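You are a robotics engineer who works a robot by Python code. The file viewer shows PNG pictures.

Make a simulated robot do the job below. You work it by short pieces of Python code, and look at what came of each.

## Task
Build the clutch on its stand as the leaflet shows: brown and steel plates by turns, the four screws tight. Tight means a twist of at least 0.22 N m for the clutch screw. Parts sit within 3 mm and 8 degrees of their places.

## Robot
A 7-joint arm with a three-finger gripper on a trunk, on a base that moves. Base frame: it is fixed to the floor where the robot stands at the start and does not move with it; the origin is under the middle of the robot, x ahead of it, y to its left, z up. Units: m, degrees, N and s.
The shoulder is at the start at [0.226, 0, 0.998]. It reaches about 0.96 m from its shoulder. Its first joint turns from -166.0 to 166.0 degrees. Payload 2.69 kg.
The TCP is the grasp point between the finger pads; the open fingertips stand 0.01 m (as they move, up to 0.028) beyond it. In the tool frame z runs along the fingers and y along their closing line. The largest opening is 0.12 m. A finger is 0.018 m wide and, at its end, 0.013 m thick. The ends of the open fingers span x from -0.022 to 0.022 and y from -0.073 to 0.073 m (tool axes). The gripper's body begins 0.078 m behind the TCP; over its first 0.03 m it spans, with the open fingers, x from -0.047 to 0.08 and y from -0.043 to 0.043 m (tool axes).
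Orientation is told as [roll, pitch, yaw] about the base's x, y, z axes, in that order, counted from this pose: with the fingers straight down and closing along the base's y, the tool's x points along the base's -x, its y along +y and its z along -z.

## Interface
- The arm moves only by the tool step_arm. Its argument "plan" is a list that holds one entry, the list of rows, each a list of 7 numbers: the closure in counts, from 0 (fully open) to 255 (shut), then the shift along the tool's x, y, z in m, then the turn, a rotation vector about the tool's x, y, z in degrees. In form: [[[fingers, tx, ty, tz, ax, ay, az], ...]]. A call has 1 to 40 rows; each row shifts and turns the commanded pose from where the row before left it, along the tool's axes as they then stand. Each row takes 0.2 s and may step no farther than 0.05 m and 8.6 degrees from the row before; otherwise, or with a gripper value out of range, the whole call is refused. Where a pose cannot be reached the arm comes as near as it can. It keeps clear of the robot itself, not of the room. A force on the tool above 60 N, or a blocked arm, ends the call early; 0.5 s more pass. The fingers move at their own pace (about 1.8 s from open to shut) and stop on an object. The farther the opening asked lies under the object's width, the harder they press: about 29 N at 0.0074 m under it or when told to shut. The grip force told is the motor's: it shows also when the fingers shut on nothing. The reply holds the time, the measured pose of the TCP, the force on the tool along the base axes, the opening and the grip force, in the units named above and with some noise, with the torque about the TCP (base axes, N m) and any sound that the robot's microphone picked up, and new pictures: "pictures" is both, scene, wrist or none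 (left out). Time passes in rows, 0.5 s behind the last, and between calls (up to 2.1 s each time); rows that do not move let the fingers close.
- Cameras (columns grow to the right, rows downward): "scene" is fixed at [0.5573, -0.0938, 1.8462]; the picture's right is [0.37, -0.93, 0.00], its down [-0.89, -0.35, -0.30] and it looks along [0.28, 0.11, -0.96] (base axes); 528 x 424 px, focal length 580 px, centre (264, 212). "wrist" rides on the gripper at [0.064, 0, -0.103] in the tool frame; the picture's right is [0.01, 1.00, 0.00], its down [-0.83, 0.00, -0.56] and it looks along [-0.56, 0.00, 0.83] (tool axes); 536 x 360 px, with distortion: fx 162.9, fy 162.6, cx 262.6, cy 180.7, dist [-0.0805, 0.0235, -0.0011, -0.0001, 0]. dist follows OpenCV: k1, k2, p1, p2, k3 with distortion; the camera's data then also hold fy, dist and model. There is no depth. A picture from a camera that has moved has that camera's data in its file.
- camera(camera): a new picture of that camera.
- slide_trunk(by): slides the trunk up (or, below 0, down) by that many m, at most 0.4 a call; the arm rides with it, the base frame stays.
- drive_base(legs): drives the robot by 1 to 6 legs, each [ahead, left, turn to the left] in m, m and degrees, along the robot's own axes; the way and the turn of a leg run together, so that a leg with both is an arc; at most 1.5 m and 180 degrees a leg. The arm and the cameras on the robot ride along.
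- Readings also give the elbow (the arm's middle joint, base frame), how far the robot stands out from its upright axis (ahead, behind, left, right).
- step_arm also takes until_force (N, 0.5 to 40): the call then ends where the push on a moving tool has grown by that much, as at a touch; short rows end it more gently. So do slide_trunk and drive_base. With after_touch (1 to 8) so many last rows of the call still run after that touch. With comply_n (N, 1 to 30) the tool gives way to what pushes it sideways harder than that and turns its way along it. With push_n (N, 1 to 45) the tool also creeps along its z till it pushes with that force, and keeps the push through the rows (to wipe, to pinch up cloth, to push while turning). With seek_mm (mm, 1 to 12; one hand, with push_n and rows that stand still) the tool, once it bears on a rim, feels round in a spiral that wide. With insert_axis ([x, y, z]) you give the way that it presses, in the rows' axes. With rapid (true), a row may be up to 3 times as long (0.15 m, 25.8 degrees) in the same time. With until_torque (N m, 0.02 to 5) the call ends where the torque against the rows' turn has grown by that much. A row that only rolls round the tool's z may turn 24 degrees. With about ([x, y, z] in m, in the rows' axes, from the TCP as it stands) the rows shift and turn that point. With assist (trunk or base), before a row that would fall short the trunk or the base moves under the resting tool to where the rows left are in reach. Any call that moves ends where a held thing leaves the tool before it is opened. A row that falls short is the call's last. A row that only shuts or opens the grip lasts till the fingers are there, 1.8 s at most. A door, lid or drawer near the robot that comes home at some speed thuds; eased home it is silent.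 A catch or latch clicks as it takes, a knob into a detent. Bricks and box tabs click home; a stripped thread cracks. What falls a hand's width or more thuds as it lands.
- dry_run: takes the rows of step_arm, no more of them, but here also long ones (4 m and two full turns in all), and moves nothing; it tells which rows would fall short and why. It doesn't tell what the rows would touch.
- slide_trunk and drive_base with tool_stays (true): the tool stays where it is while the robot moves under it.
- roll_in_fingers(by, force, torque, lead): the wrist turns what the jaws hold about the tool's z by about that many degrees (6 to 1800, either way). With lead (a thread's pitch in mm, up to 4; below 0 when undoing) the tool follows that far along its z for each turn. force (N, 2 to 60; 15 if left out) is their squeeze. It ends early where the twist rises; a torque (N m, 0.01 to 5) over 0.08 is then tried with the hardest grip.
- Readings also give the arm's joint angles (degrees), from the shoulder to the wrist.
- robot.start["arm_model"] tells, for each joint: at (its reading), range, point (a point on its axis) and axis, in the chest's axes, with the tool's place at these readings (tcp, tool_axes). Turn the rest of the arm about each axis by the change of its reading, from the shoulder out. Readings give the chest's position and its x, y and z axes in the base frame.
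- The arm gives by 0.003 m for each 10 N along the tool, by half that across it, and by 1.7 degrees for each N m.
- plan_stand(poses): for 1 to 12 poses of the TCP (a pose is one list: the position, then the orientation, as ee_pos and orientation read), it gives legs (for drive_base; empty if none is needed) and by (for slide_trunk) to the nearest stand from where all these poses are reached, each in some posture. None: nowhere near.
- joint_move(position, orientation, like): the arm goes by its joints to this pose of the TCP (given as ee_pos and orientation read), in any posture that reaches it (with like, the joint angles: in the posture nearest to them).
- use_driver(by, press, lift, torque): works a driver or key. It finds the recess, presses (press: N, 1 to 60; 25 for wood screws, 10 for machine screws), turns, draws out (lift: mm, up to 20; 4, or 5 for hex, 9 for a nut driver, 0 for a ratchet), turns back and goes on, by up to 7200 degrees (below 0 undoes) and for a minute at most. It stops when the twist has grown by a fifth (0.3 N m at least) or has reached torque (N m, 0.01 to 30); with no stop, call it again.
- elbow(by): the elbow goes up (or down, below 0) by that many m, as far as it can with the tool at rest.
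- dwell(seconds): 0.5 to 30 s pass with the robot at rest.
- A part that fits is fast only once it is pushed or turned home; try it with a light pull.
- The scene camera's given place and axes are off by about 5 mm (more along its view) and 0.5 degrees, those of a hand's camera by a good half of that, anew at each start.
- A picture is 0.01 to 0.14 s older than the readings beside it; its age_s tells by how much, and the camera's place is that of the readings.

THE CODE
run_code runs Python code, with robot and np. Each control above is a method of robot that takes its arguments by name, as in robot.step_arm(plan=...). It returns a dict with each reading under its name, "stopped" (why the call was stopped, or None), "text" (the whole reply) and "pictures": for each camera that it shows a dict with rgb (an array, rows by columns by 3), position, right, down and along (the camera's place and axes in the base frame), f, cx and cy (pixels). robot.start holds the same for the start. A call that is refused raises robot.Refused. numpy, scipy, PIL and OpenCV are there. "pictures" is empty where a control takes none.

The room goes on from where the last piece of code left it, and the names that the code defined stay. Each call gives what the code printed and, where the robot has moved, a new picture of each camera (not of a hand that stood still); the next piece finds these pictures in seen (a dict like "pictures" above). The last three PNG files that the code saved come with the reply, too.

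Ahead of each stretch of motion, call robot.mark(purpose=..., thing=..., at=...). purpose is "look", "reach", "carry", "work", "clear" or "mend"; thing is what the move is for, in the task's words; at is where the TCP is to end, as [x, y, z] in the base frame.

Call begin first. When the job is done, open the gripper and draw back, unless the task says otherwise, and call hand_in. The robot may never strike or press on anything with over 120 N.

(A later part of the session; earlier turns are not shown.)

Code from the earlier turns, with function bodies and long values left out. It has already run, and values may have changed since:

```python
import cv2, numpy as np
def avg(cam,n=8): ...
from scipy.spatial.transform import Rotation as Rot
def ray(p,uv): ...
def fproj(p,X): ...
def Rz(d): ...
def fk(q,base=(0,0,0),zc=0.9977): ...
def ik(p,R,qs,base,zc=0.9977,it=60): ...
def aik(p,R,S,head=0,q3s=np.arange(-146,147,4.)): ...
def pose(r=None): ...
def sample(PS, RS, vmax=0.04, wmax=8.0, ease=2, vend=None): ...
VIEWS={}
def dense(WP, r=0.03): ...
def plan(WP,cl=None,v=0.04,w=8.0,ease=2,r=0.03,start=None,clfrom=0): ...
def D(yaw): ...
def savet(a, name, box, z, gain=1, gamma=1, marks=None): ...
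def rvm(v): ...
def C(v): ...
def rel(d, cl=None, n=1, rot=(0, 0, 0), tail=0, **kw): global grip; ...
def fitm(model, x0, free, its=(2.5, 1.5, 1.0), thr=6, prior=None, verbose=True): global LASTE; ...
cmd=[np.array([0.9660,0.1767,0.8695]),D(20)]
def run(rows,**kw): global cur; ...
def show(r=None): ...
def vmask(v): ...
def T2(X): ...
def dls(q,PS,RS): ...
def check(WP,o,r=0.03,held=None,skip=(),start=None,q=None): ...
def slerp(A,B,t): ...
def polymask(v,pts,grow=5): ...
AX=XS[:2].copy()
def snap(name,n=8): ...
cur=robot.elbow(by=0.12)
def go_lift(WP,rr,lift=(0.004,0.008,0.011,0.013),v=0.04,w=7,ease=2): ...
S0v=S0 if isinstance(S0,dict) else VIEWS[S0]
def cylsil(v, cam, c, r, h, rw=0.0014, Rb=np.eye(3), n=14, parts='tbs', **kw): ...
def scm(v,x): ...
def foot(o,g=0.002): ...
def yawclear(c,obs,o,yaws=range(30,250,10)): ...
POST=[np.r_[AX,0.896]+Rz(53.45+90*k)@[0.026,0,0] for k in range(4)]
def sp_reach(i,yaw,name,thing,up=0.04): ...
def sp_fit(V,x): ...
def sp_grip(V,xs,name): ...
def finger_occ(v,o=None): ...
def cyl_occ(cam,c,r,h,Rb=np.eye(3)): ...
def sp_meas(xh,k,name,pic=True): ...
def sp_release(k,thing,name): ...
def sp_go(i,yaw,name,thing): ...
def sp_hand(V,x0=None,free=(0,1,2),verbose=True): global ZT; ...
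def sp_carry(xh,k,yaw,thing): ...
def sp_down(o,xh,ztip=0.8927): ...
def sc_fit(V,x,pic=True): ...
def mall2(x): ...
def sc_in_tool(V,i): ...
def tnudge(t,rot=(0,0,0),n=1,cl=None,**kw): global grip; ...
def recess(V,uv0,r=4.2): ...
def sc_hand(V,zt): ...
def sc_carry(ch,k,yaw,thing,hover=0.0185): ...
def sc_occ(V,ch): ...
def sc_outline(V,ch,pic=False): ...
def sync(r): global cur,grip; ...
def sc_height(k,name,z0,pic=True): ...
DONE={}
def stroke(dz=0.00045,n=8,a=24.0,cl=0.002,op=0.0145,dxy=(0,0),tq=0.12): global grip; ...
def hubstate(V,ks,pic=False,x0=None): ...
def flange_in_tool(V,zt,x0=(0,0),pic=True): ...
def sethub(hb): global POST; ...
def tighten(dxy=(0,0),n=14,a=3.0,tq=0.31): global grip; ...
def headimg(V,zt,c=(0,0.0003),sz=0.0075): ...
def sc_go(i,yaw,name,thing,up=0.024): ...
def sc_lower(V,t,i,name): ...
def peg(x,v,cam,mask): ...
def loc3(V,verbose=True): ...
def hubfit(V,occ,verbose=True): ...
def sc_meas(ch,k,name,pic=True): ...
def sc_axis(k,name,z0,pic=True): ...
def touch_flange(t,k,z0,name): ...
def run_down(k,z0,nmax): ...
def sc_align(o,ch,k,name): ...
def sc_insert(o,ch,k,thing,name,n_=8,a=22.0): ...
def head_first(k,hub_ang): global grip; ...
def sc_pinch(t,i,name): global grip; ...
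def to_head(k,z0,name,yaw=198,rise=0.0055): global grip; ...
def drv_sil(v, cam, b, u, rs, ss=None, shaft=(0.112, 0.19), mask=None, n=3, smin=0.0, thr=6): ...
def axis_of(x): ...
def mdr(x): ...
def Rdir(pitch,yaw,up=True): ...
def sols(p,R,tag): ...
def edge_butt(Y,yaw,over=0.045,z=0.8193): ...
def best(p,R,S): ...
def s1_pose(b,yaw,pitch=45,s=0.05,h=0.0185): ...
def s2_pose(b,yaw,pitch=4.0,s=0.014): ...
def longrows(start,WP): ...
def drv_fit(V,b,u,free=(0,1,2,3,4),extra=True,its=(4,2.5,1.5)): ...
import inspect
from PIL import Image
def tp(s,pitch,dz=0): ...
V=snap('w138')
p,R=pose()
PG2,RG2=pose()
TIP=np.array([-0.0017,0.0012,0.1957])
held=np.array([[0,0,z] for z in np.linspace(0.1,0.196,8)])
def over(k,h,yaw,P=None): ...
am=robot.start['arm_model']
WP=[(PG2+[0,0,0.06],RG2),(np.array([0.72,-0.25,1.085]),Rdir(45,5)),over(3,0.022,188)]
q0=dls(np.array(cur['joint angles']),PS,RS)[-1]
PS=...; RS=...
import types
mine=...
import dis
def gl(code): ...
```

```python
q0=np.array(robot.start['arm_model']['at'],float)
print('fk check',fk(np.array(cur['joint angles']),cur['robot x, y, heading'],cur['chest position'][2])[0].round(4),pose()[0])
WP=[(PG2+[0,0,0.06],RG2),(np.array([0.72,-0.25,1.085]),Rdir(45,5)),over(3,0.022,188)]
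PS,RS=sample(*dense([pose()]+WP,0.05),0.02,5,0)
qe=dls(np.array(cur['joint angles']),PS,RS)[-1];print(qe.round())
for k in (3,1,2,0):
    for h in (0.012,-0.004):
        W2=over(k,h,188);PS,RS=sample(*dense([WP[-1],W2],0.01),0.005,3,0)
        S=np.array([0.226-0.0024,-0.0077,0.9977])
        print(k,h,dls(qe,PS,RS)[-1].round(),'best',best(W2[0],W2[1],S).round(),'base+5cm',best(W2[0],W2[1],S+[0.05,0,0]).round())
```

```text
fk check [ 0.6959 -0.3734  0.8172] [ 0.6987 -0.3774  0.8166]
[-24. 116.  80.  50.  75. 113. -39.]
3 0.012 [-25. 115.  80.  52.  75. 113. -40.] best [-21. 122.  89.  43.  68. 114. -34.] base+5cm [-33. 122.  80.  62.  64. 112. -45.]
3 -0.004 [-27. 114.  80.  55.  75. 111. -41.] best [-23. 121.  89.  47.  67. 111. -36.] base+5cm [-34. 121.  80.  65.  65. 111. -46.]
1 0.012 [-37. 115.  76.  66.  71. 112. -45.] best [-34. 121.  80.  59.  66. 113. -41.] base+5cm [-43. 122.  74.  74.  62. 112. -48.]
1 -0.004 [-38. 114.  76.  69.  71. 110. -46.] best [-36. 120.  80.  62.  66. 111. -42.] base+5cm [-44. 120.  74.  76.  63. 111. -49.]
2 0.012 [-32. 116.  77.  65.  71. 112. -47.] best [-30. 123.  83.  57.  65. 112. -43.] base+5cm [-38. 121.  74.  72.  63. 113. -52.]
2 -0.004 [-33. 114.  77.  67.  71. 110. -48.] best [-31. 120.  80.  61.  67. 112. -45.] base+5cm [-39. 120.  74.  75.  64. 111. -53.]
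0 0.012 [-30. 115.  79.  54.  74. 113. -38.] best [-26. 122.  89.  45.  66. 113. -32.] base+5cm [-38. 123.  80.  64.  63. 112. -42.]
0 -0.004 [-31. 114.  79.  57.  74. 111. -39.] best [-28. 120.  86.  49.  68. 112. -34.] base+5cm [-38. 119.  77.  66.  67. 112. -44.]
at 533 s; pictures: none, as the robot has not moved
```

```python
for k in (3,0,1,2):
    W2=over(k,0.008,188);L=list(WP)+[W2]
    tipw=W2[0]+W2[1]@TIP
    for rv in ([3,0,0],[0,3,0],[-3,0,0],[0,-3,0],[0,0,0]):
        R_=rvm(np.radians(rv))@W2[1];L.append((tipw-R_@TIP,R_))
    for yw_ in (100,188,260):
        L.append(over(k,0.003,yw_))
    print(k,robot.dry_run(plan=[longrows(pose(),L)])['text'][:500])
```

```text
3 every row is in reach
0 every row is in reach
1 every row is in reach
2 every row is in reach
at 533 s; pictures: scene, wrist
```

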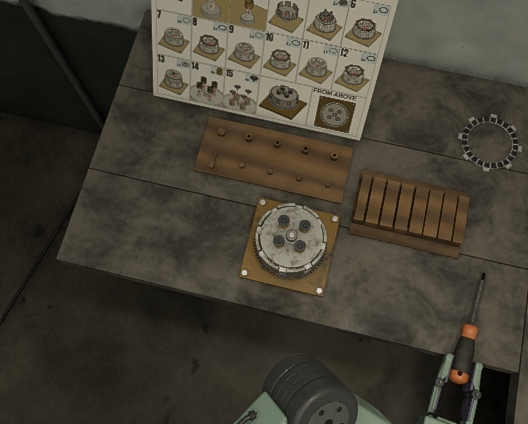

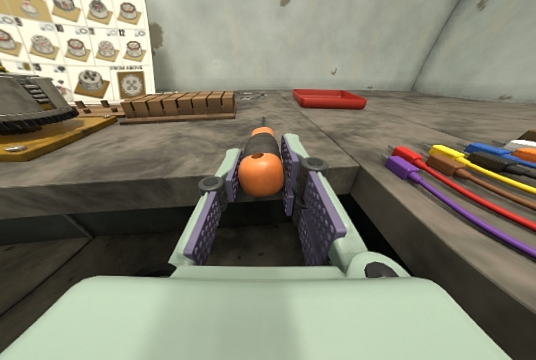

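```python
WP=[(PG2+[-0.003,0,0.07],RG2),(np.array([0.72,-0.25,1.09]),Rdir(45,5)),(over(3,0.035,188)[0]+[-0.004,-0.035,0],D(188)),over(3,0.020,188)]
PS,RS=sample(*dense([(PG2+[0,0,0.036],RG2)]+WP,0.04),0.02,5,0)
print(np.array([T2(p_+R_@TIP)[0] for p_,R_ in zip(PS,RS)])[::2].round(3))
robot.mark(purpose='carry',thing='screwdriver (to the first screw)',at=WP[-1][0].tolist())
go_lift(WP,0.04,v=0.032,w=6,ease=3)
V=snap('w139');p,R=pose()
print('tip',p+R@TIP)
savet(V['f32'],'w.png',(200,60,330,170),8,gain=1.2,gamma=0.8,marks=[fproj(C(V),np.array([p+R@TIP]+[np.r_[P_[:2],0.9015] for P_ in POST]))])
```

```text
Traceback (most recent call last):
  File "code222", line 1, in <module>
    WP=[(PG2+[-0.003,0,0.07],RG2),(np.array([0.72,-0.25,1.09]),Rdir(45,5)),(over(3,0.035,188)[0]+[-0.004,-0.035,0],D(188)),over(3,0.020,188)]
                                                               ~~~~^^^^^^
  File "code193", line 2, in Rdir
    z=Rz(yaw)@[np.cos(np.radians(pitch)),0,-np.sin(np.radians(pitch))];x=Rz(yaw)@[np.sin(np.radians(pitch)),0,np.cos(np.radians(pitch))]
      ~~^^^^^
  File "code5", line 8, in Rz
    def Rz(d): return rv([0,0,1],d)
                      ~~^^^^^^^^^^^
TypeError: 'list' object is not callable
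at 533 s; pictures: none, as the robot has not moved
```

```python
import linecache
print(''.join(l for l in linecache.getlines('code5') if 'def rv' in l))
mine={'rv','yw_','L','S','W2','tipw','R_','p_','f_','n_','z_','c_','gl','qe','types','dis','mine','q_','w','Q','R','p','V','x','WP','PG2','RG2','P_'}
for n_,f_ in list(globals().items()):
    if isinstance(f_,types.FunctionType) and f_.__globals__ is globals():
        z_=gl(f_.__code__)&mine
        if z_: print(n_,z_)
```

```text
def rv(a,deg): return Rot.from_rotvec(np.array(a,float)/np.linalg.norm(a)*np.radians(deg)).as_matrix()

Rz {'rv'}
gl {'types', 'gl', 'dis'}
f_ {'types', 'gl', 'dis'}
at 533 s; pictures: none, as the robot has not moved
```

```python
def rv(a,deg): return Rot.from_rotvec(np.array(a,float)/np.linalg.norm(a)*np.radians(deg)).as_matrix()
WP=[(PG2+[-0.003,0,0.07],RG2),(np.array([0.72,-0.25,1.09]),Rdir(45,5)),(over(3,0.032,188)[0]+[-0.004,-0.035,0],D(188)),over(3,0.020,188)]
PS,RS=sample(*dense([(PG2+[0,0,0.036],RG2)]+WP,0.04),0.02,5,0)
TT=np.array([T2(p_+R_@TIP)[0] for p_,R_ in zip(PS,RS)]);print(TT[::2].round(3))
assert TT[np.hypot(TT[:,0],TT[:,1])<0.1,2].min()>0.92
robot.mark(purpose='carry',thing='screwdriver (to the first screw)',at=WP[-1][0].tolist())
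go_lift(WP,0.04,v=0.032,w=6,ease=3)
V=snap('w139');p,R=pose()
print('tip',p+R@TIP)
savet(V['f32'],'w.png',(200,60,330,170),8,gain=1.2,gamma=0.8,marks=[fproj(C(V),np.array([p+R@TIP]+[np.r_[P_[:2],0.9015] for P_ in POST]))])
```

```text
[[ 0.036 -0.351  0.86 ]
 [ 0.038 -0.336  0.881]
 [ 0.041 -0.315  0.891]
 [ 0.041 -0.293  0.902]
 [ 0.038 -0.271  0.914]
 [ 0.033 -0.249  0.927]
 [ 0.026 -0.225  0.94 ]
 [ 0.023 -0.196  0.942]
 [ 0.022 -0.164  0.934]
 [ 0.02  -0.133  0.928]
 [ 0.016 -0.102  0.927]
 [ 0.012 -0.071  0.929]
 [ 0.013 -0.037  0.928]]
t 537.6 p [0.8268, -0.0456, 1.1154] o [0.3, 0.3, -171.9] F [0.3, 0.8, -1.3] T [-0.02, -0.01, -0.03] open 0.0329 gf 28.8 
  q [-25.7, 113.7, 75.6, 52.5, 78.5, 114.8, -40.2] elbow [0.5373, 0.101, 1.1914] {}
tip [ 0.8264 -0.0479  0.9197]
at 538 s; pictures: scene, wrist, w.png
```

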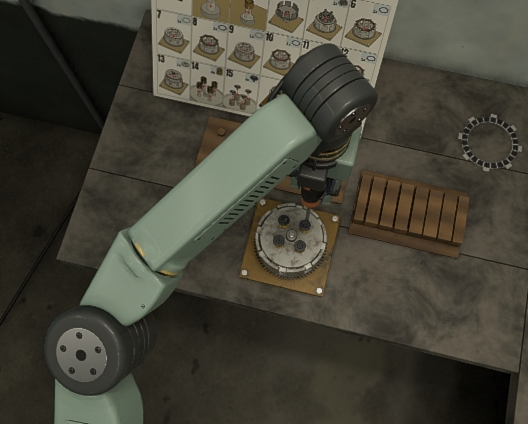

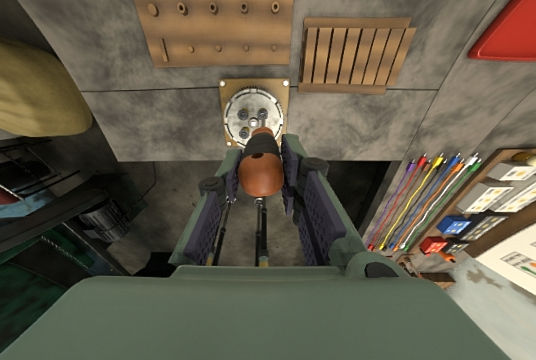

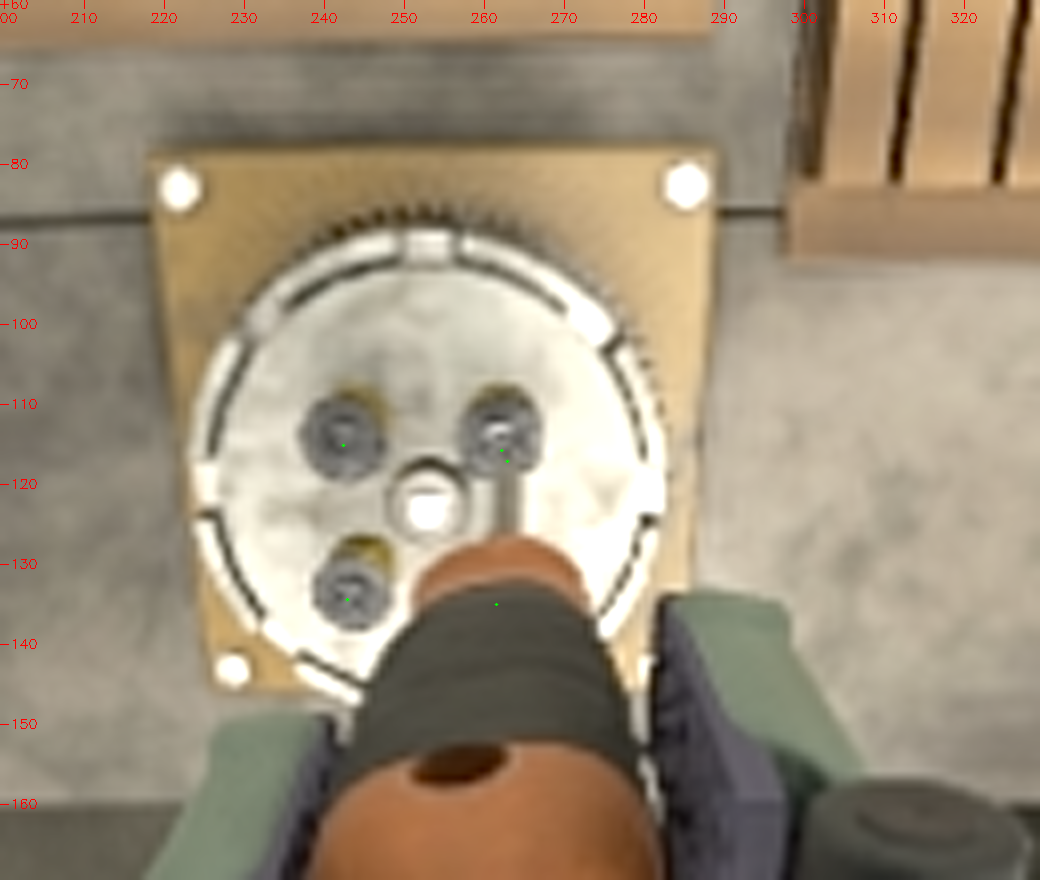

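```python
Sc=avg('scene',16);cs=C(S0v)
tipw=p+R@TIP
mk_=fproj(cs,np.array([tipw,p+R@(TIP*0.75)]+[np.r_[P_[:2],0.9015] for P_ in POST]));print(mk_.round(1))
savet(Sc['f32'],'s.png',(268,190,328,255),16,gain=1.6,gamma=0.8,marks=[mk_])
```

```text
[[306.5 221.8]
 [308.  213. ]
 [283.9 219.7]
 [278.1 240. ]
 [299.3 245.7]
 [304.9 225.4]]
at 538 s; pictures: s.png
```

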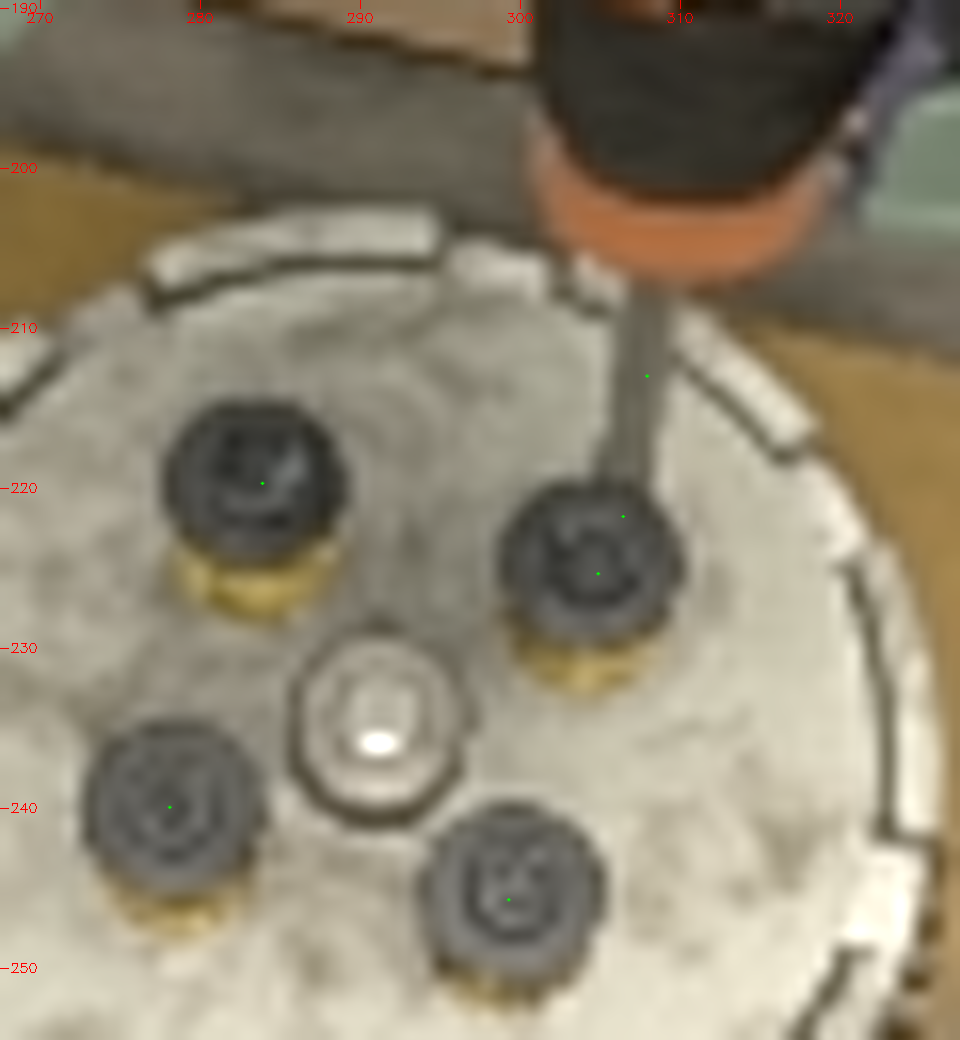

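```python
DOCC=[np.array([[260.3,115],[266,115],[266,126],[273,129],[283,150],[290,200],[232,200],[240,150],[250,129],[260.3,126]],float)]
print(type(finger_occ(V)),len(finger_occ(V)))
def dfit(name,n=16):
    V=snap(name,n);occ=list(finger_occ(V))+DOCC
    hb,G=hubfit(V,occ);pv,Rv=V['ee']
    print('ee true-meas mm',((pv-V['ee0'][0])*1e3).round(2),'rot',np.degrees(Rot.from_matrix(Rv@V['ee0'][1].T).as_rotvec()).round(2))
    PP=[np.r_[hb[:2],0.9015]+Rz(hb[3]*1000+90*k)@[0.026,0,0] for k in range(4)]
    return V,hb,G,PP
V,hb,G,PP=dfit('w140')
pv,Rv=V['ee'];print('tip',(pv+Rv@TIP).round(4),'posts',np.round(PP,4))
savet(V['f32'],'w.png',(225,95,290,150),15,gain=1.0,gamma=1,marks=[fproj(C(V),g['P']) for g in G]+[fproj(C(V),np.array([pv+Rv@TIP]+PP))])
# scene
print(S0v.keys())
```

```text
<class 'list'> 2
hub off [0.26 0.65] ang 53.35 [14, 6, 0, 0, 8, 2, 3, 4]
ee true-meas mm [-0.63  0.5  -0.09] rot [ 0.02  0.02 -0.12]
tip [ 0.8258 -0.0473  0.9196] posts [[ 0.8206 -0.0088  0.9015]
 [ 0.7842 -0.0141  0.9015]
 [ 0.7896 -0.0505  0.9015]
 [ 0.826  -0.0452  0.9015]]
dict_keys(['position', 'right', 'down', 'along', 'f', 'cx', 'cy', 'age_s', 'rgb', 'f32', 'r', 'ee', 'spl'])
at 538 s; pictures: w.png
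```

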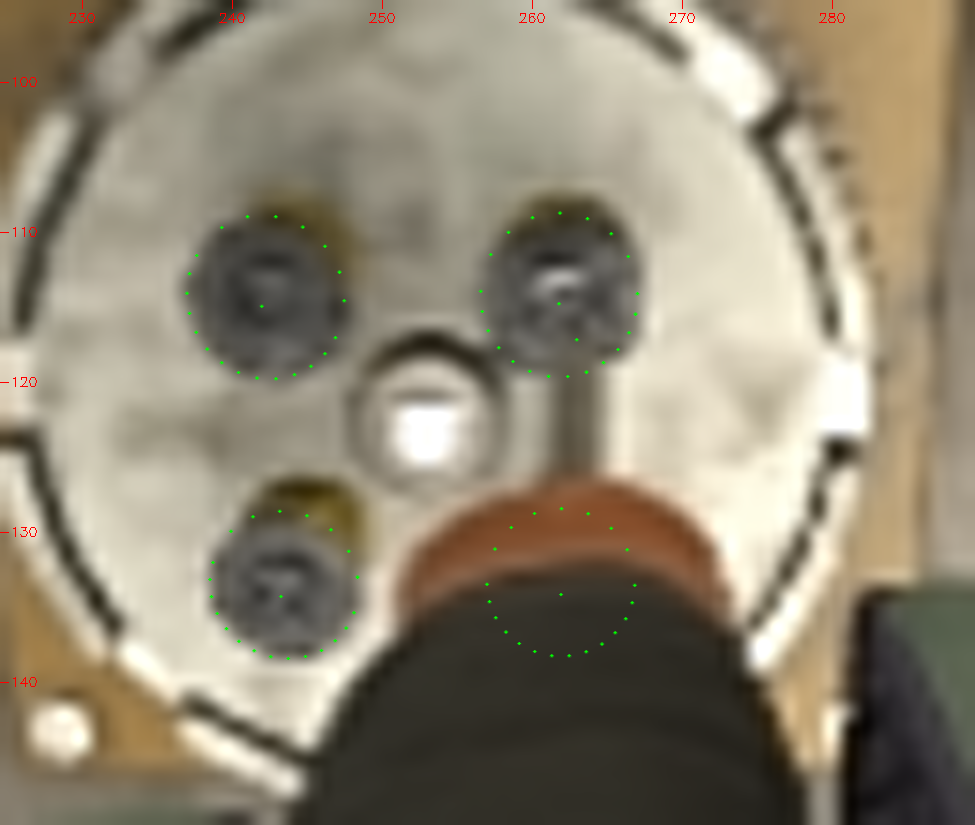

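```python
from scipy.ndimage import map_coordinates
def prof(img,p0,p1,n=41):
    t=np.linspace(0,1,n);uu=p0[0]+t*(p1[0]-p0[0]);vv=p0[1]+t*(p1[1]-p0[1])
    return uu,vv,np.stack([map_coordinates(img[...,c_],[vv,uu],order=1) for c_ in range(3)],1)
uu,vv,I=prof(V['f32'],(263,122),(263,131),19);print(np.c_[vv,I[:,0]-I[:,2]].round(1).T)
uu,vv,I=prof(Sc['f32'],(309.3,203),(308.3,210),15);print(np.c_[uu,vv,I[:,0]-I[:,2]].round(1).T)
def in_tool(cam,uv,zt):
    o=Rv.T@(np.array(cam['position'])-pv);d=Rv.T@ray(cam,uv);return (o+d*(zt-o[2])/d[2]).round(4)
for zt in(0.085,0.088,0.091):
    print(zt,in_tool(C(V),(263,126.6),zt),in_tool(cs,(308.7,207.2),zt))
print('shaft scene',[in_tool(cs,uv,zt) for uv,zt in(((307.7,213),0.147),((306.8,218),0.175))])
```

```text
[[122.  122.5 123.  123.5 124.  124.5 125.  125.5 126.  126.5 127.  127.5 128.  128.5 129.  129.5 130.  130.5 131. ]
 [ 23.3  23.6  23.8  24.4  25.   27.7  30.4  38.2  46.1  57.9  69.7  77.9  86.1  87.8  89.5  87.   84.6  77.8  71.1]]
[[309.3 309.2 309.2 309.1 309.  308.9 308.9 308.8 308.7 308.7 308.6 308.5 308.4 308.4 308.3]
 [203.  203.5 204.  204.5 205.  205.5 206.  206.5 207.  207.5 208.  208.5 209.  209.5 210. ]
 [ 53.4  61.   68.6  69.8  70.9  65.3  59.5  49.4  39.3  30.8  22.4  18.7  15.1  14.1  13.1]]
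0.085 [0.0119 0.0013 0.085 ] [-0.0106  0.0014  0.085 ]
0.088 [0.011  0.0013 0.088 ] [-0.0097  0.0014  0.088 ]
0.091 [0.0102 0.0013 0.091 ] [-0.0087  0.0013  0.091 ]
shaft scene [array([-0.0007,  0.0011,  0.147 ]), array([-0.0007,  0.0012,  0.175 ])]
at 538 s; pictures: none, as the robot has not moved
```

```python
def scfit(Sc,hb,occ=()):
    v=dict(S0v);v['f32']=Sc['f32'];v['rgb']=Sc['rgb'];v.pop('spl',None);cam=C(S0v)
    mk=vmask(v)&(polymask(v,occ,1) if len(occ) else True)
    def mod(x):
        G=[]
        for k,z_ in DONE.items():
            G+=cylsil(v,cam,np.r_[x[:2],z_]+Rz(x[3]*1000+90*k)@[0.026,0,0],x[4],0.0015,rw=0.0002,n=24,parts='tb',pol=1,thr=10,mask=mk)
        return G
    h0=np.r_[hb[:4],0.0098]
    h=fitm(mod,h0,[0,1,3,4],its=(2,1.5,1),verbose=False)
    print('scene hub off',((h[:2]-AX)*1e3).round(2),'ang',round(h[3]*1000,2),'r',h[4].round(5),[int(e[2].sum()) for e in LASTE])
    return h,mod(h)
hs,Gs=scfit(Sc,hb,[np.array([[304,205],[311,205],[309,221],[303,221]],float)])
savet(Sc['f32'],'s.png',(268,190,328,255),16,gain=1.6,gamma=0.8,marks=[fproj(cs,g['P']) for g in Gs])
```

```text
scene hub off [1.02 0.32] ang 52.97 r 0.01 [24, 12, 24, 8, 24, 9, 14, 10]
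at 538 s; pictures: s.png
```

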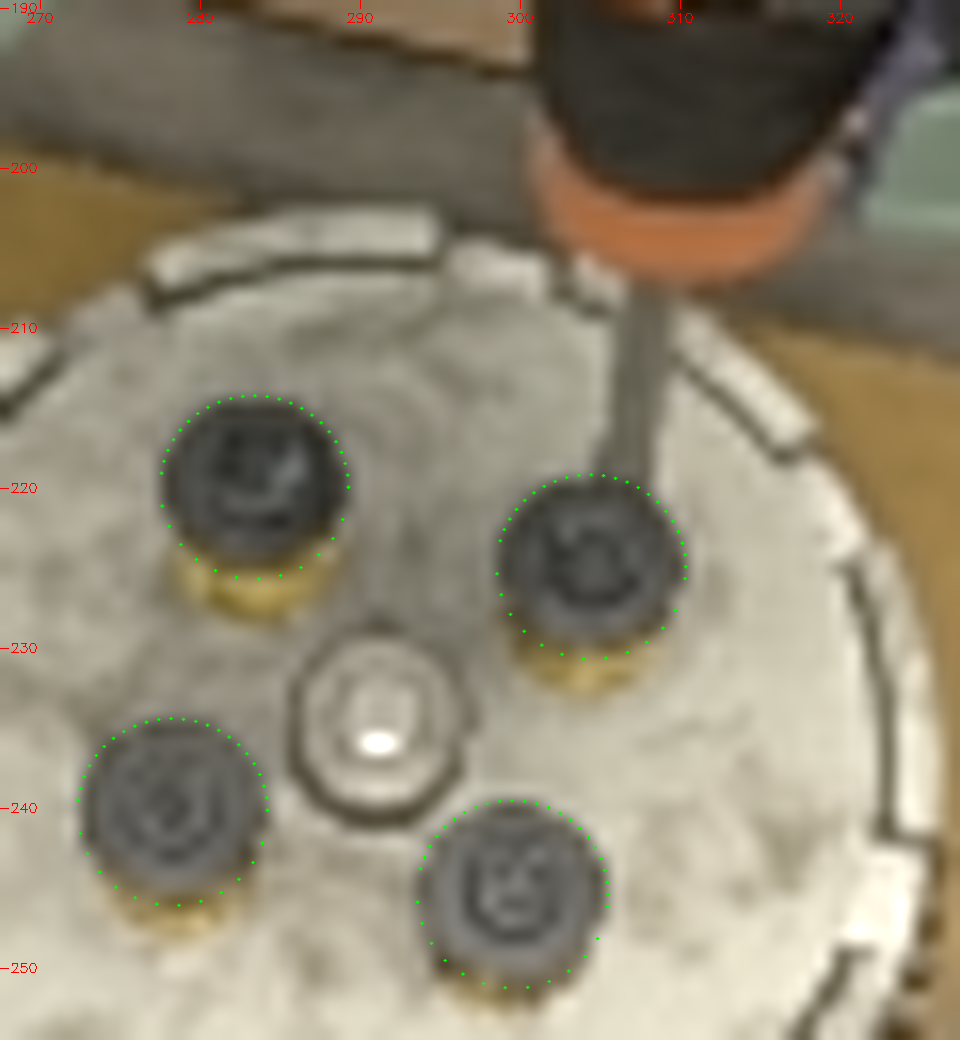

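```python
TIP=np.array([-0.001,0.0012,0.1957])
def aim(V,P_,h=0.006,lagk=0.7):
    pv,Rv=V['ee'];d=np.r_[P_[:2],0.9015+h]-(pv+Rv@TIP);lag=cmd[0]-pose()[0]
    print('need',(d*1e3).round(1),'lag',(lag*1e3).round(1));return d-lagk*lag
d=aim(V,PP[3])
robot.mark(purpose='work',thing='clutch screw 1 (tighten with the screwdriver)',at=(pose()[0]+d).tolist())
rel(d,n=3,until_force=4)
V,hb,G,PP=dfit('w141');aim(V,PP[3]);pv,Rv=V['ee']
Sc=avg('scene',12)
a=savet(V['f32'],None,(240,95,285,140),14,gain=1.0,gamma=1,marks=[fproj(C(V),np.array([pv+Rv@TIP]+PP))])
b_=savet(Sc['f32'],None,(280,195,325,240),14,gain=1.6,gamma=0.8,marks=[fproj(cs,np.array([pv+Rv@TIP]+PP)+[0.0007,-0.0003,0])])
Image.fromarray(np.hstack([a,b_])).save('w.png')
```

```text
need [ -0.5   2.1 -12.1] lag [-0.6 -0.1  0.4]
t 538.7 p [0.8271, -0.0434, 1.1033] o [0.3, 0.3, -172.0] F [-0.1, 0.2, 0.2] T [-0.01, 0.02, 0.02] open 0.0329 gf 28.4 
  q [-26.9, 112.7, 75.5, 55.0, 78.5, 113.9, -41.2] elbow [0.5329, 0.1058, 1.1854] {}
hub off [-0.01  0.56] ang 52.67 [14, 4, 0, 0, 7, 1, 6, 3]
ee true-meas mm [-1.41  0.31  0.48] rot [ 0.01  0.01 -0.05]
need [-0.5 -0.3 -0.6] lag [-1.  -0.1  0.1]
at 539 s; pictures: scene, wrist, w.png
```

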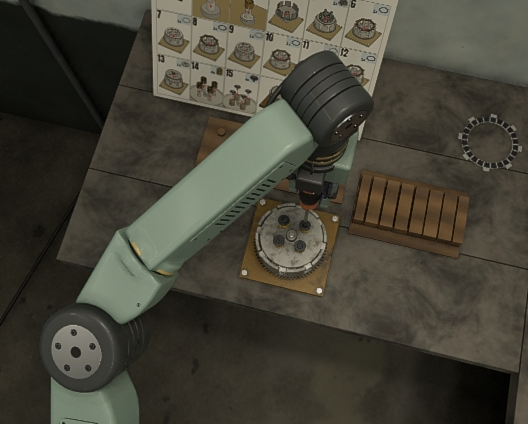

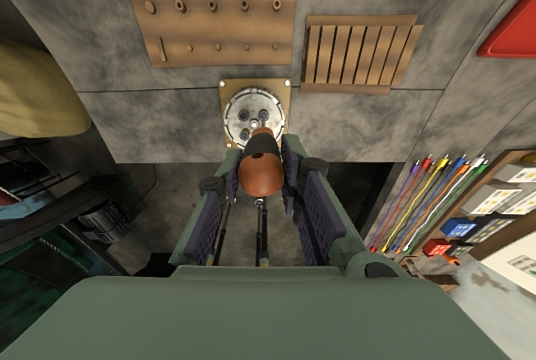

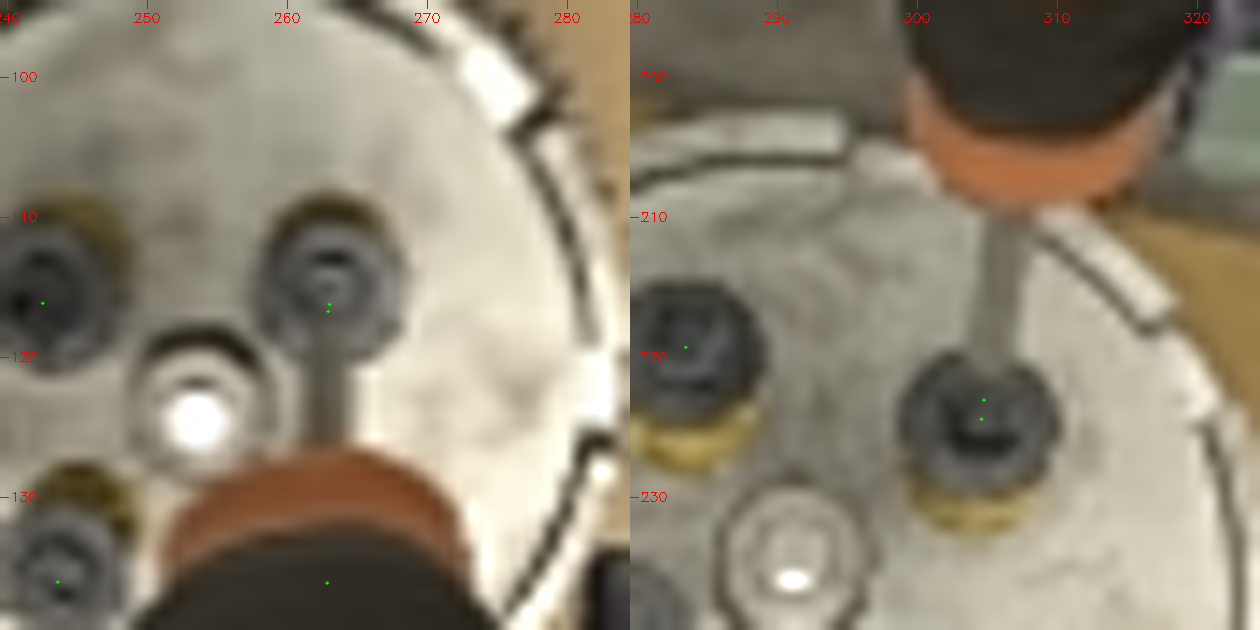

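```python
r=robot.use_driver(by=540,press=10,lift=4,torque=0.32)
print(r['text']);sync(r)
V=snap('w142',12);Sc=avg('scene',12);p,R=pose();print('tip',(p+R@TIP).round(4))
a=savet(V['f32'],None,(240,95,285,140),14,gain=1.0,gamma=1)
b_=savet(Sc['f32'],None,(275,205,320,250),14,gain=1.6,gamma=0.8)
Image.fromarray(np.hstack([a,b_])).save('w.png')
```

```text
clock: 559.4
ee_pos: [0.8225, -0.0452, 1.0912]
orientation: [-1.5, 0.7, 73.7]
wrist_force: [-0.1, 0.4, -0.7]
wrist_torque: [0.05, 0.04, -0.02]
opening: 0.0327
gripper_force: 28.7
joint angles: [-28.4, 109.5, 71.7, 59.2, 81.4, 113.5, 70.6]
elbow: [0.533, 0.1194, 1.1669]
trunk travel left (down, up): [-0.615, -0.001]
robot x, y, heading: [-0.0024, -0.0077, 0.1]
stands out: [0.872, 0.306, 0.306, 0.306]
chest position: [0.1246, -0.0128, 1.0377]
chest axes: [[1.0, 0.0023, 0.0003], [-0.0023, 1.0, -0.0002], [-0.0003, 0.0002, 1.0]]
turned: 67.0
stopped: the twist has grown
t 559.4 p [0.8225, -0.0452, 1.0912] o [-1.5, 0.7, 73.7] F [-0.1, 0.4, -0.7] T [0.05, 0.04, -0.02] open 0.0327 gf 28.7 
  q [-28.4, 109.5, 71.7, 59.2, 81.4, 113.5, 70.6] elbow [0.533, 0.1194, 1.1669] {'turned': 67.0}
   the twist has grown
tip [ 0.8259 -0.0476  0.8955]
at 559 s; pictures: scene, wrist, w.png
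```

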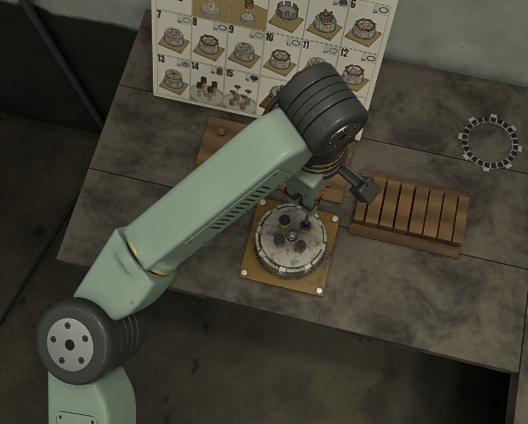

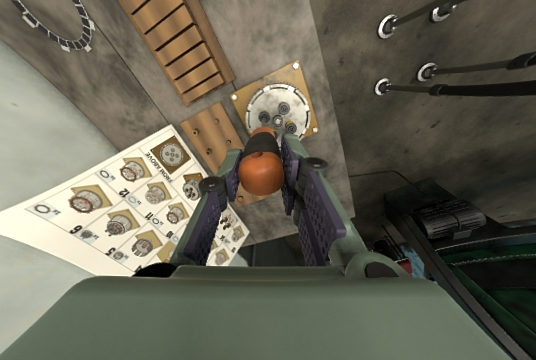

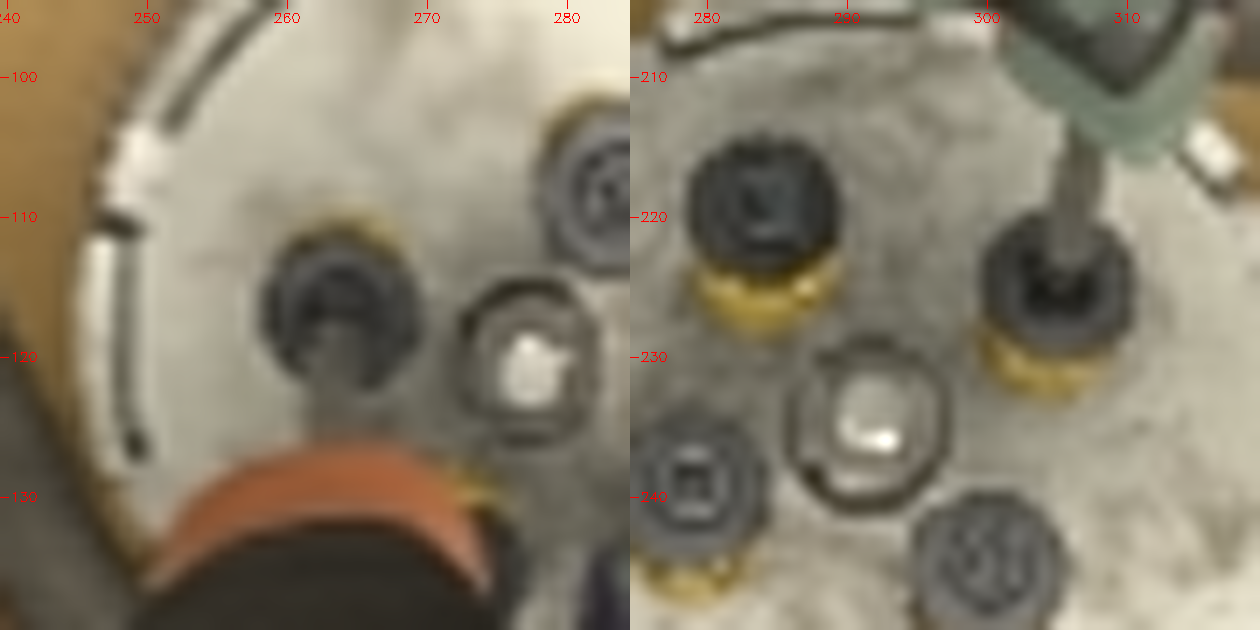

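```python
hs,Gs=scfit(Sc,hb,[np.array([[300,205],[314,205],[309,222],[303,222]],float)])
V,hb,G,PP=dfit('w143');pv,Rv=V['ee'];print('tip',(pv+Rv@TIP).round(4),'post3',PP[3].round(4),'in tool',(Rv.T@(PP[3]-pv)).round(4))
a=savet(VIEWS['w141']['f32'],None,(230,105,295,200),9,gain=1.3,gamma=0.8)
b_=savet(V['f32'],None,(230,105,295,200),9,gain=1.3,gamma=0.8)
Image.fromarray(np.hstack([a,b_])).save('w.png')
print(r.keys())
```

```text
scene hub off [ 1.82 -0.43] ang 52.25 r 0.00981 [24, 12, 24, 6, 21, 10, 14, 12]
hub off [ 0.62 -0.44] ang 52.25 [0, 0, 14, 6, 4, 6, 6, 7]
ee true-meas mm [ 1.92  0.64 -0.08] rot [ 0.03 -0.01 -0.  ]
tip [ 0.8278 -0.0469  0.8955] post3 [ 0.826  -0.0466  0.9015] in tool [-0.0007  0.0028  0.1896]
dict_keys(['stopped', 'text', 'clock', 'ee_pos', 'orientation', 'wrist_force', 'wrist_torque', 'opening', 'gripper_force', 'joint angles', 'elbow', 'trunk travel left (down, up)', 'robot x, y, heading', 'stands out', 'chest position', 'chest axes', 'turned', 'pictures'])
at 559 s; pictures: w.png
```

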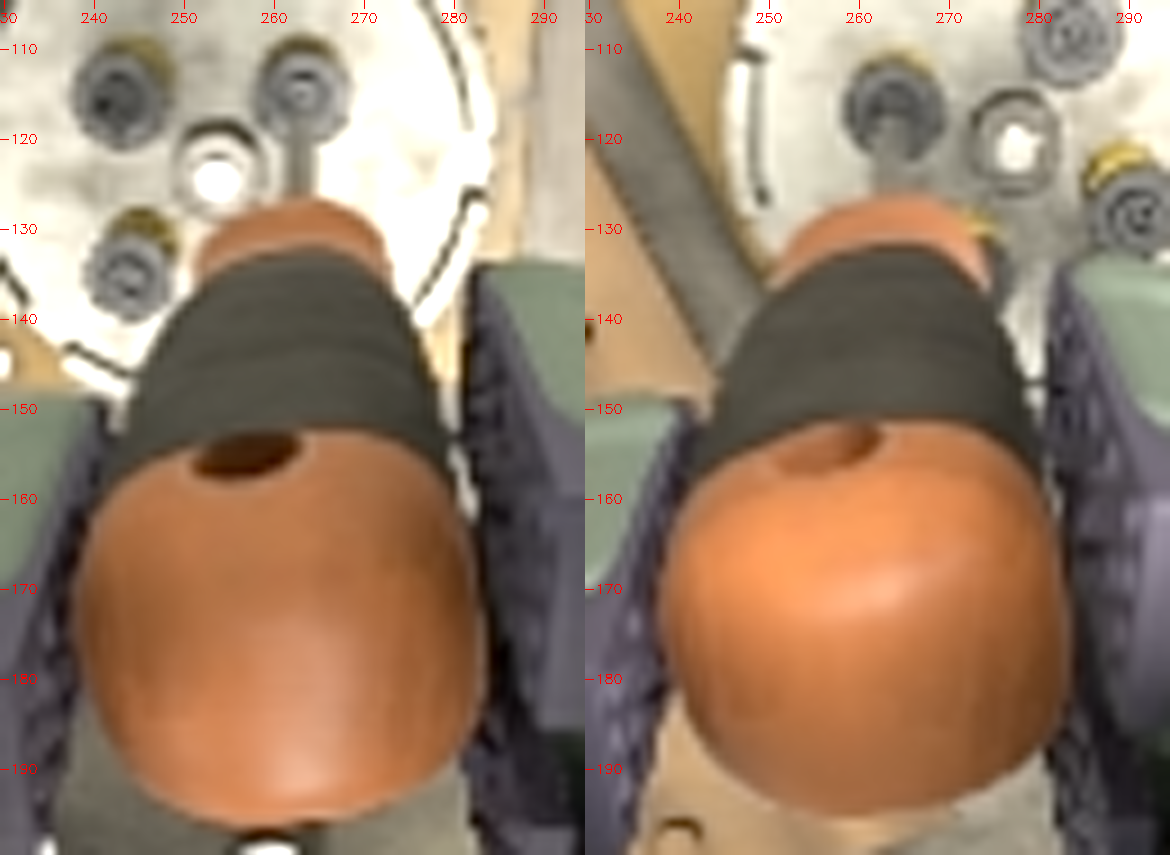

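```python
TIP=np.array([-0.0005,0.0024,0.1945])
p_b,R_b=pose()
rows=[[255.,0,0,0,0,0,0]]*2+[[255.,0,0,0,0,0,1.2]]*16
r=robot.step_arm(plan=[rows],push_n=10,until_torque=0.28,about=TIP.tolist())
print(r['text']);sync(r)
p,R=pose();print('moved',((p-p_b)*1e3).round(1),'rot',np.degrees(Rot.from_matrix(R_b.T@R).as_rotvec()).round(1),'torque about z',np.array(r['wrist_torque'])@R[:,2])
TQ=[np.r_[R.T@np.array(w_['wrist_force']),R.T@np.array(w_['wrist_torque'])] for w_ in [robot.camera(camera='wrist') for _ in range(12)] if 'wrist_torque' in w_]
print(np.mean(TQ,0).round(3) if TQ else None, np.std(TQ,0).round(3) if TQ else None)
```

```text
clock: 561.7
ee_pos: [0.8248, -0.0444, 1.09]
orientation: [-1.5, 0.9, 67.7]
wrist_force: [-0.4, -0.4, 3.4]
wrist_torque: [0.02, 0.09, 0.19]
opening: 0.0327
gripper_force: 28.9
joint angles: [-28.3, 109.3, 71.5, 58.7, 81.4, 113.7, 76.7]
elbow: [0.5358, 0.1209, 1.1673]
joints allow a turn about the tool's z of: [90.0, -250.0]
trunk travel left (down, up): [-0.615, -0.001]
robot x, y, heading: [-0.0024, -0.0077, 0.1]
stands out: [0.873, 0.306, 0.306, 0.306]
chest position: [0.1246, -0.0129, 1.0378]
chest axes: [[1.0, 0.0023, 0.0003], [-0.0023, 1.0, 0.0], [-0.0003, 0.0, 1.0]]
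stopped in row 9: the torque grew by the amount asked; the commanded pose is now the measured one
t 561.7 p [0.8248, -0.0444, 1.09] o [-1.5, 0.9, 67.7] F [-0.4, -0.4, 3.4] T [0.02, 0.09, 0.19] open 0.0327 gf 28.9 
  q [-28.3, 109.3, 71.5, 58.7, 81.4, 113.7, 76.7] elbow [0.5358, 0.1209, 1.1673] {}
   stopped in row 9: the torque grew by the amount asked; the commanded pose is now the measured one
moved [ 2.3  0.8 -1.2] rot [-0.1  0.4  6. ] torque about z -0.1917476933530651
None None
at 562 s; pictures: scene, wrist
```

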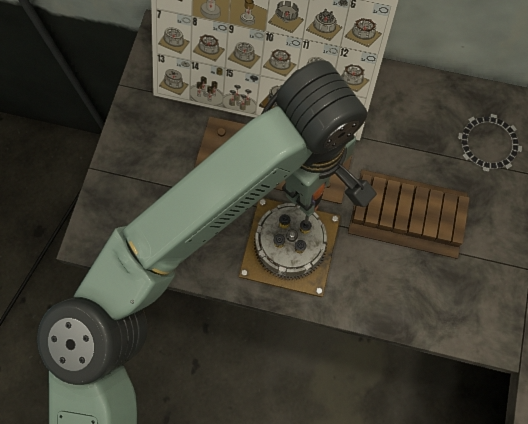

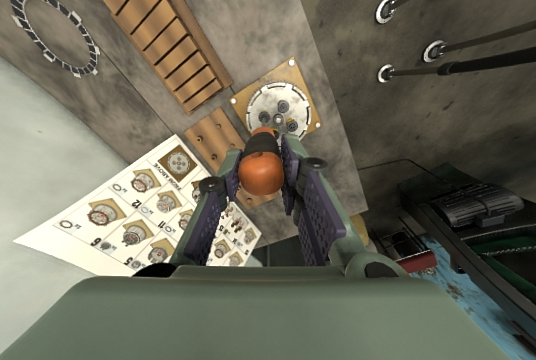

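```python
HT=0.8985
def hop(k,PPk,yaw,off=np.zeros(3),h=0.006):
    p,R=pose();tip=p+R@TIP
    R1_=R@rvm(np.radians([0,0,-3]));Rn=D(yaw);tgt=np.r_[PPk[:2],HT+h]+off
    t1=np.r_[tip[:2],HT+0.008];Rm=slerp(R1_,Rn,0.5);tm=(t1+tgt)/2+[0,0,0.004]
    WP=[(t1-R1_@TIP,R1_),(tm-Rm@TIP,Rm),(tgt-Rn@TIP,Rn)]
    rows=[];pp,RR=p,R
    for f in(0.4,1.0):
        pn=p+(WP[0][0]-p)*f;Rn_=slerp(R,R1_,min(1,f*2));rows+=longrows((pp,RR),[(pn,Rn_)]);pp,RR=pn,Rn_
    rows+=plan(WP[1:],None,0.012,8,1,0.01,start=WP[0])
    return rows,WP
def seeit(name,k):
    V,hb,G,PP=dfit(name);pv,Rv=V['ee'];d=np.r_[PP[k][:2],HT+0.006]-(pv+Rv@TIP)
    print('need',(d*1e3).round(1),'lag',((cmd[0]-pose()[0])*1e3).round(1))
    Sc=avg('scene',12);u0,v0=fproj(cs,np.r_[PP[k][:2],HT])[0].astype(int)
    pts=np.array([pv+Rv@TIP]+[np.r_[P_[:2],HT] for P_ in PP])
    a=savet(V['f32'],None,(240,95,285,140),14,gain=1.0,gamma=1,marks=[fproj(C(V),pts)])
    b_=savet(Sc['f32'],None,(u0-22,v0-28,u0+23,v0+17),14,gain=1.6,gamma=0.8,marks=[fproj(cs,pts+[0.0009,-0.0002,0])])
    Image.fromarray(np.hstack([a,b_])).save('w.png');return V,hb,PP,d
rows,WP=hop(1,PP[1],180,off=np.array([0.001,-0.0004,0]))
print(len(rows),robot.dry_run(plan=[rows])['text'])
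robot.mark(purpose='work',thing='clutch screw 2 (tighten with the screwdriver)',at=WP[-1][0].tolist())
run(rows);show()
V,hb,PP,d=seeit('w144',1)
```

```text
17 every row is in reach
t 565.6 p [0.785, -0.014, 1.0996] o [-0.4, 0.5, -180.0] F [-0.4, -0.2, -1.3] T [-0.03, 0.01, 0.02] open 0.0327 gf 28.8 
  q [-38.0, 113.6, 74.4, 69.5, 72.4, 111.5, -37.9] elbow [0.5018, 0.1625, 1.1891] {}
hub off [ 0.06 -0.63] ang 51.1 [11, 7, 14, 2, 6, 3, 14, 3]
ee true-meas mm [ 0.39 -0.87  0.1 ] rot [-0.02 -0.03 -0.03]
need [-2.   1.4 -0.7] lag [ 1.   0.8 -0.4]
at 566 s; pictures: scene, wrist, w.png
```

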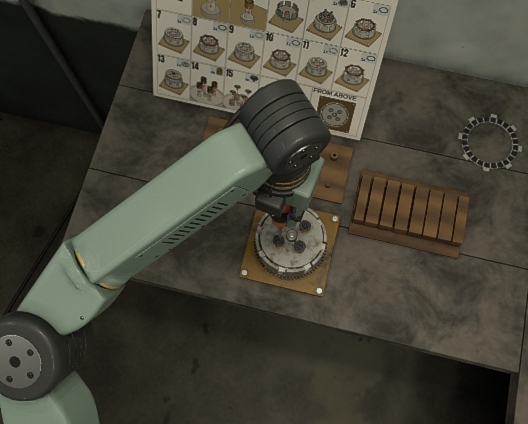

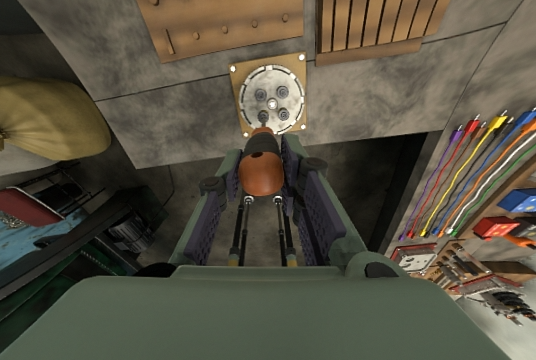

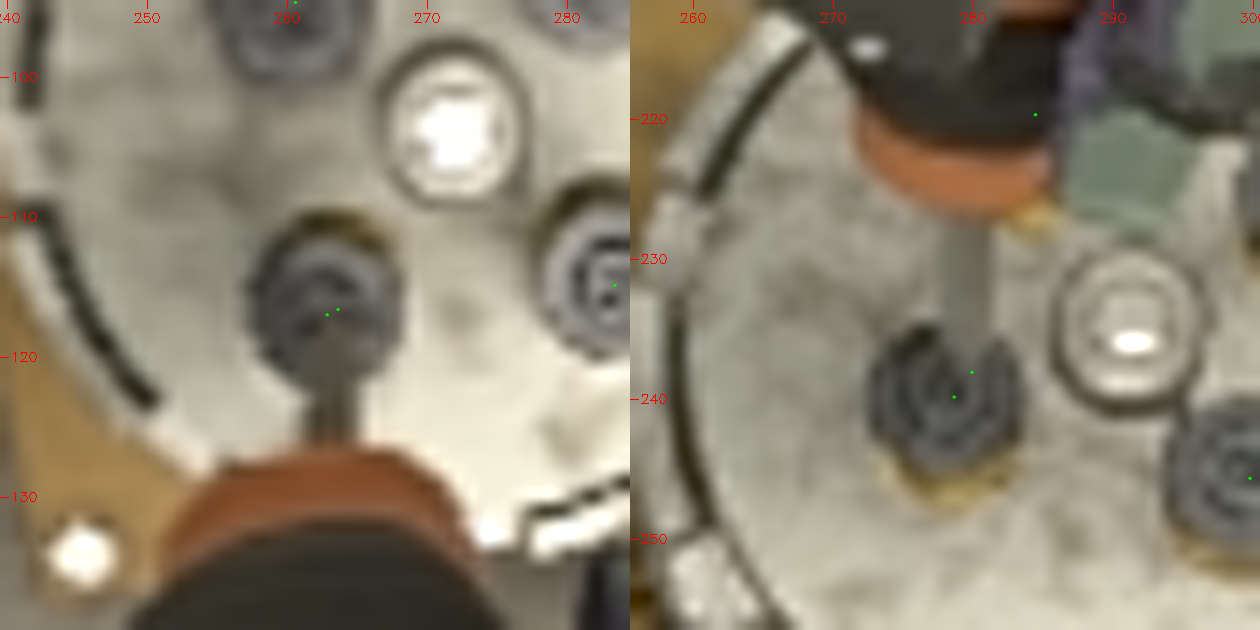

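```python
TIP=np.array([-0.0005,0.002,0.1945])
rel((-0.0026,0.0005,-0.0004),n=1)
V,hb,PP,d=seeit('w145',1)
Sc=avg('scene',12)
hs,Gs=scfit(Sc,hb,[np.array([[268,205],[298,205],[296,228],[283,228],[282,238],[276,238],[276,228],[268,226]],float)])
```

```text
t 566.0 p [0.7816, -0.0136, 1.0984] o [-0.3, 0.6, 180.0] F [0.4, 0.3, -0.7] T [-0.04, -0.02, 0.0] open 0.0327 gf 29.3 
  q [-38.7, 113.5, 74.2, 70.5, 72.3, 111.4, -38.2] elbow [0.5031, 0.1658, 1.1903] {}
hub off [ 0.1  -0.56] ang 51.31 [12, 7, 14, 2, 6, 4, 14, 3]
ee true-meas mm [0.68 0.62 0.51] rot [ 0.02 -0.03 -0.1 ]
need [ 0.7 -0.7  0.1] lag [1.8 0.9 0.4]
scene hub off [0.36 0.11] ang 52.02 r 0.01016 [0, 0, 23, 8, 14, 10, 24, 8]
at 566 s; pictures: scene, wrist, w.png
```

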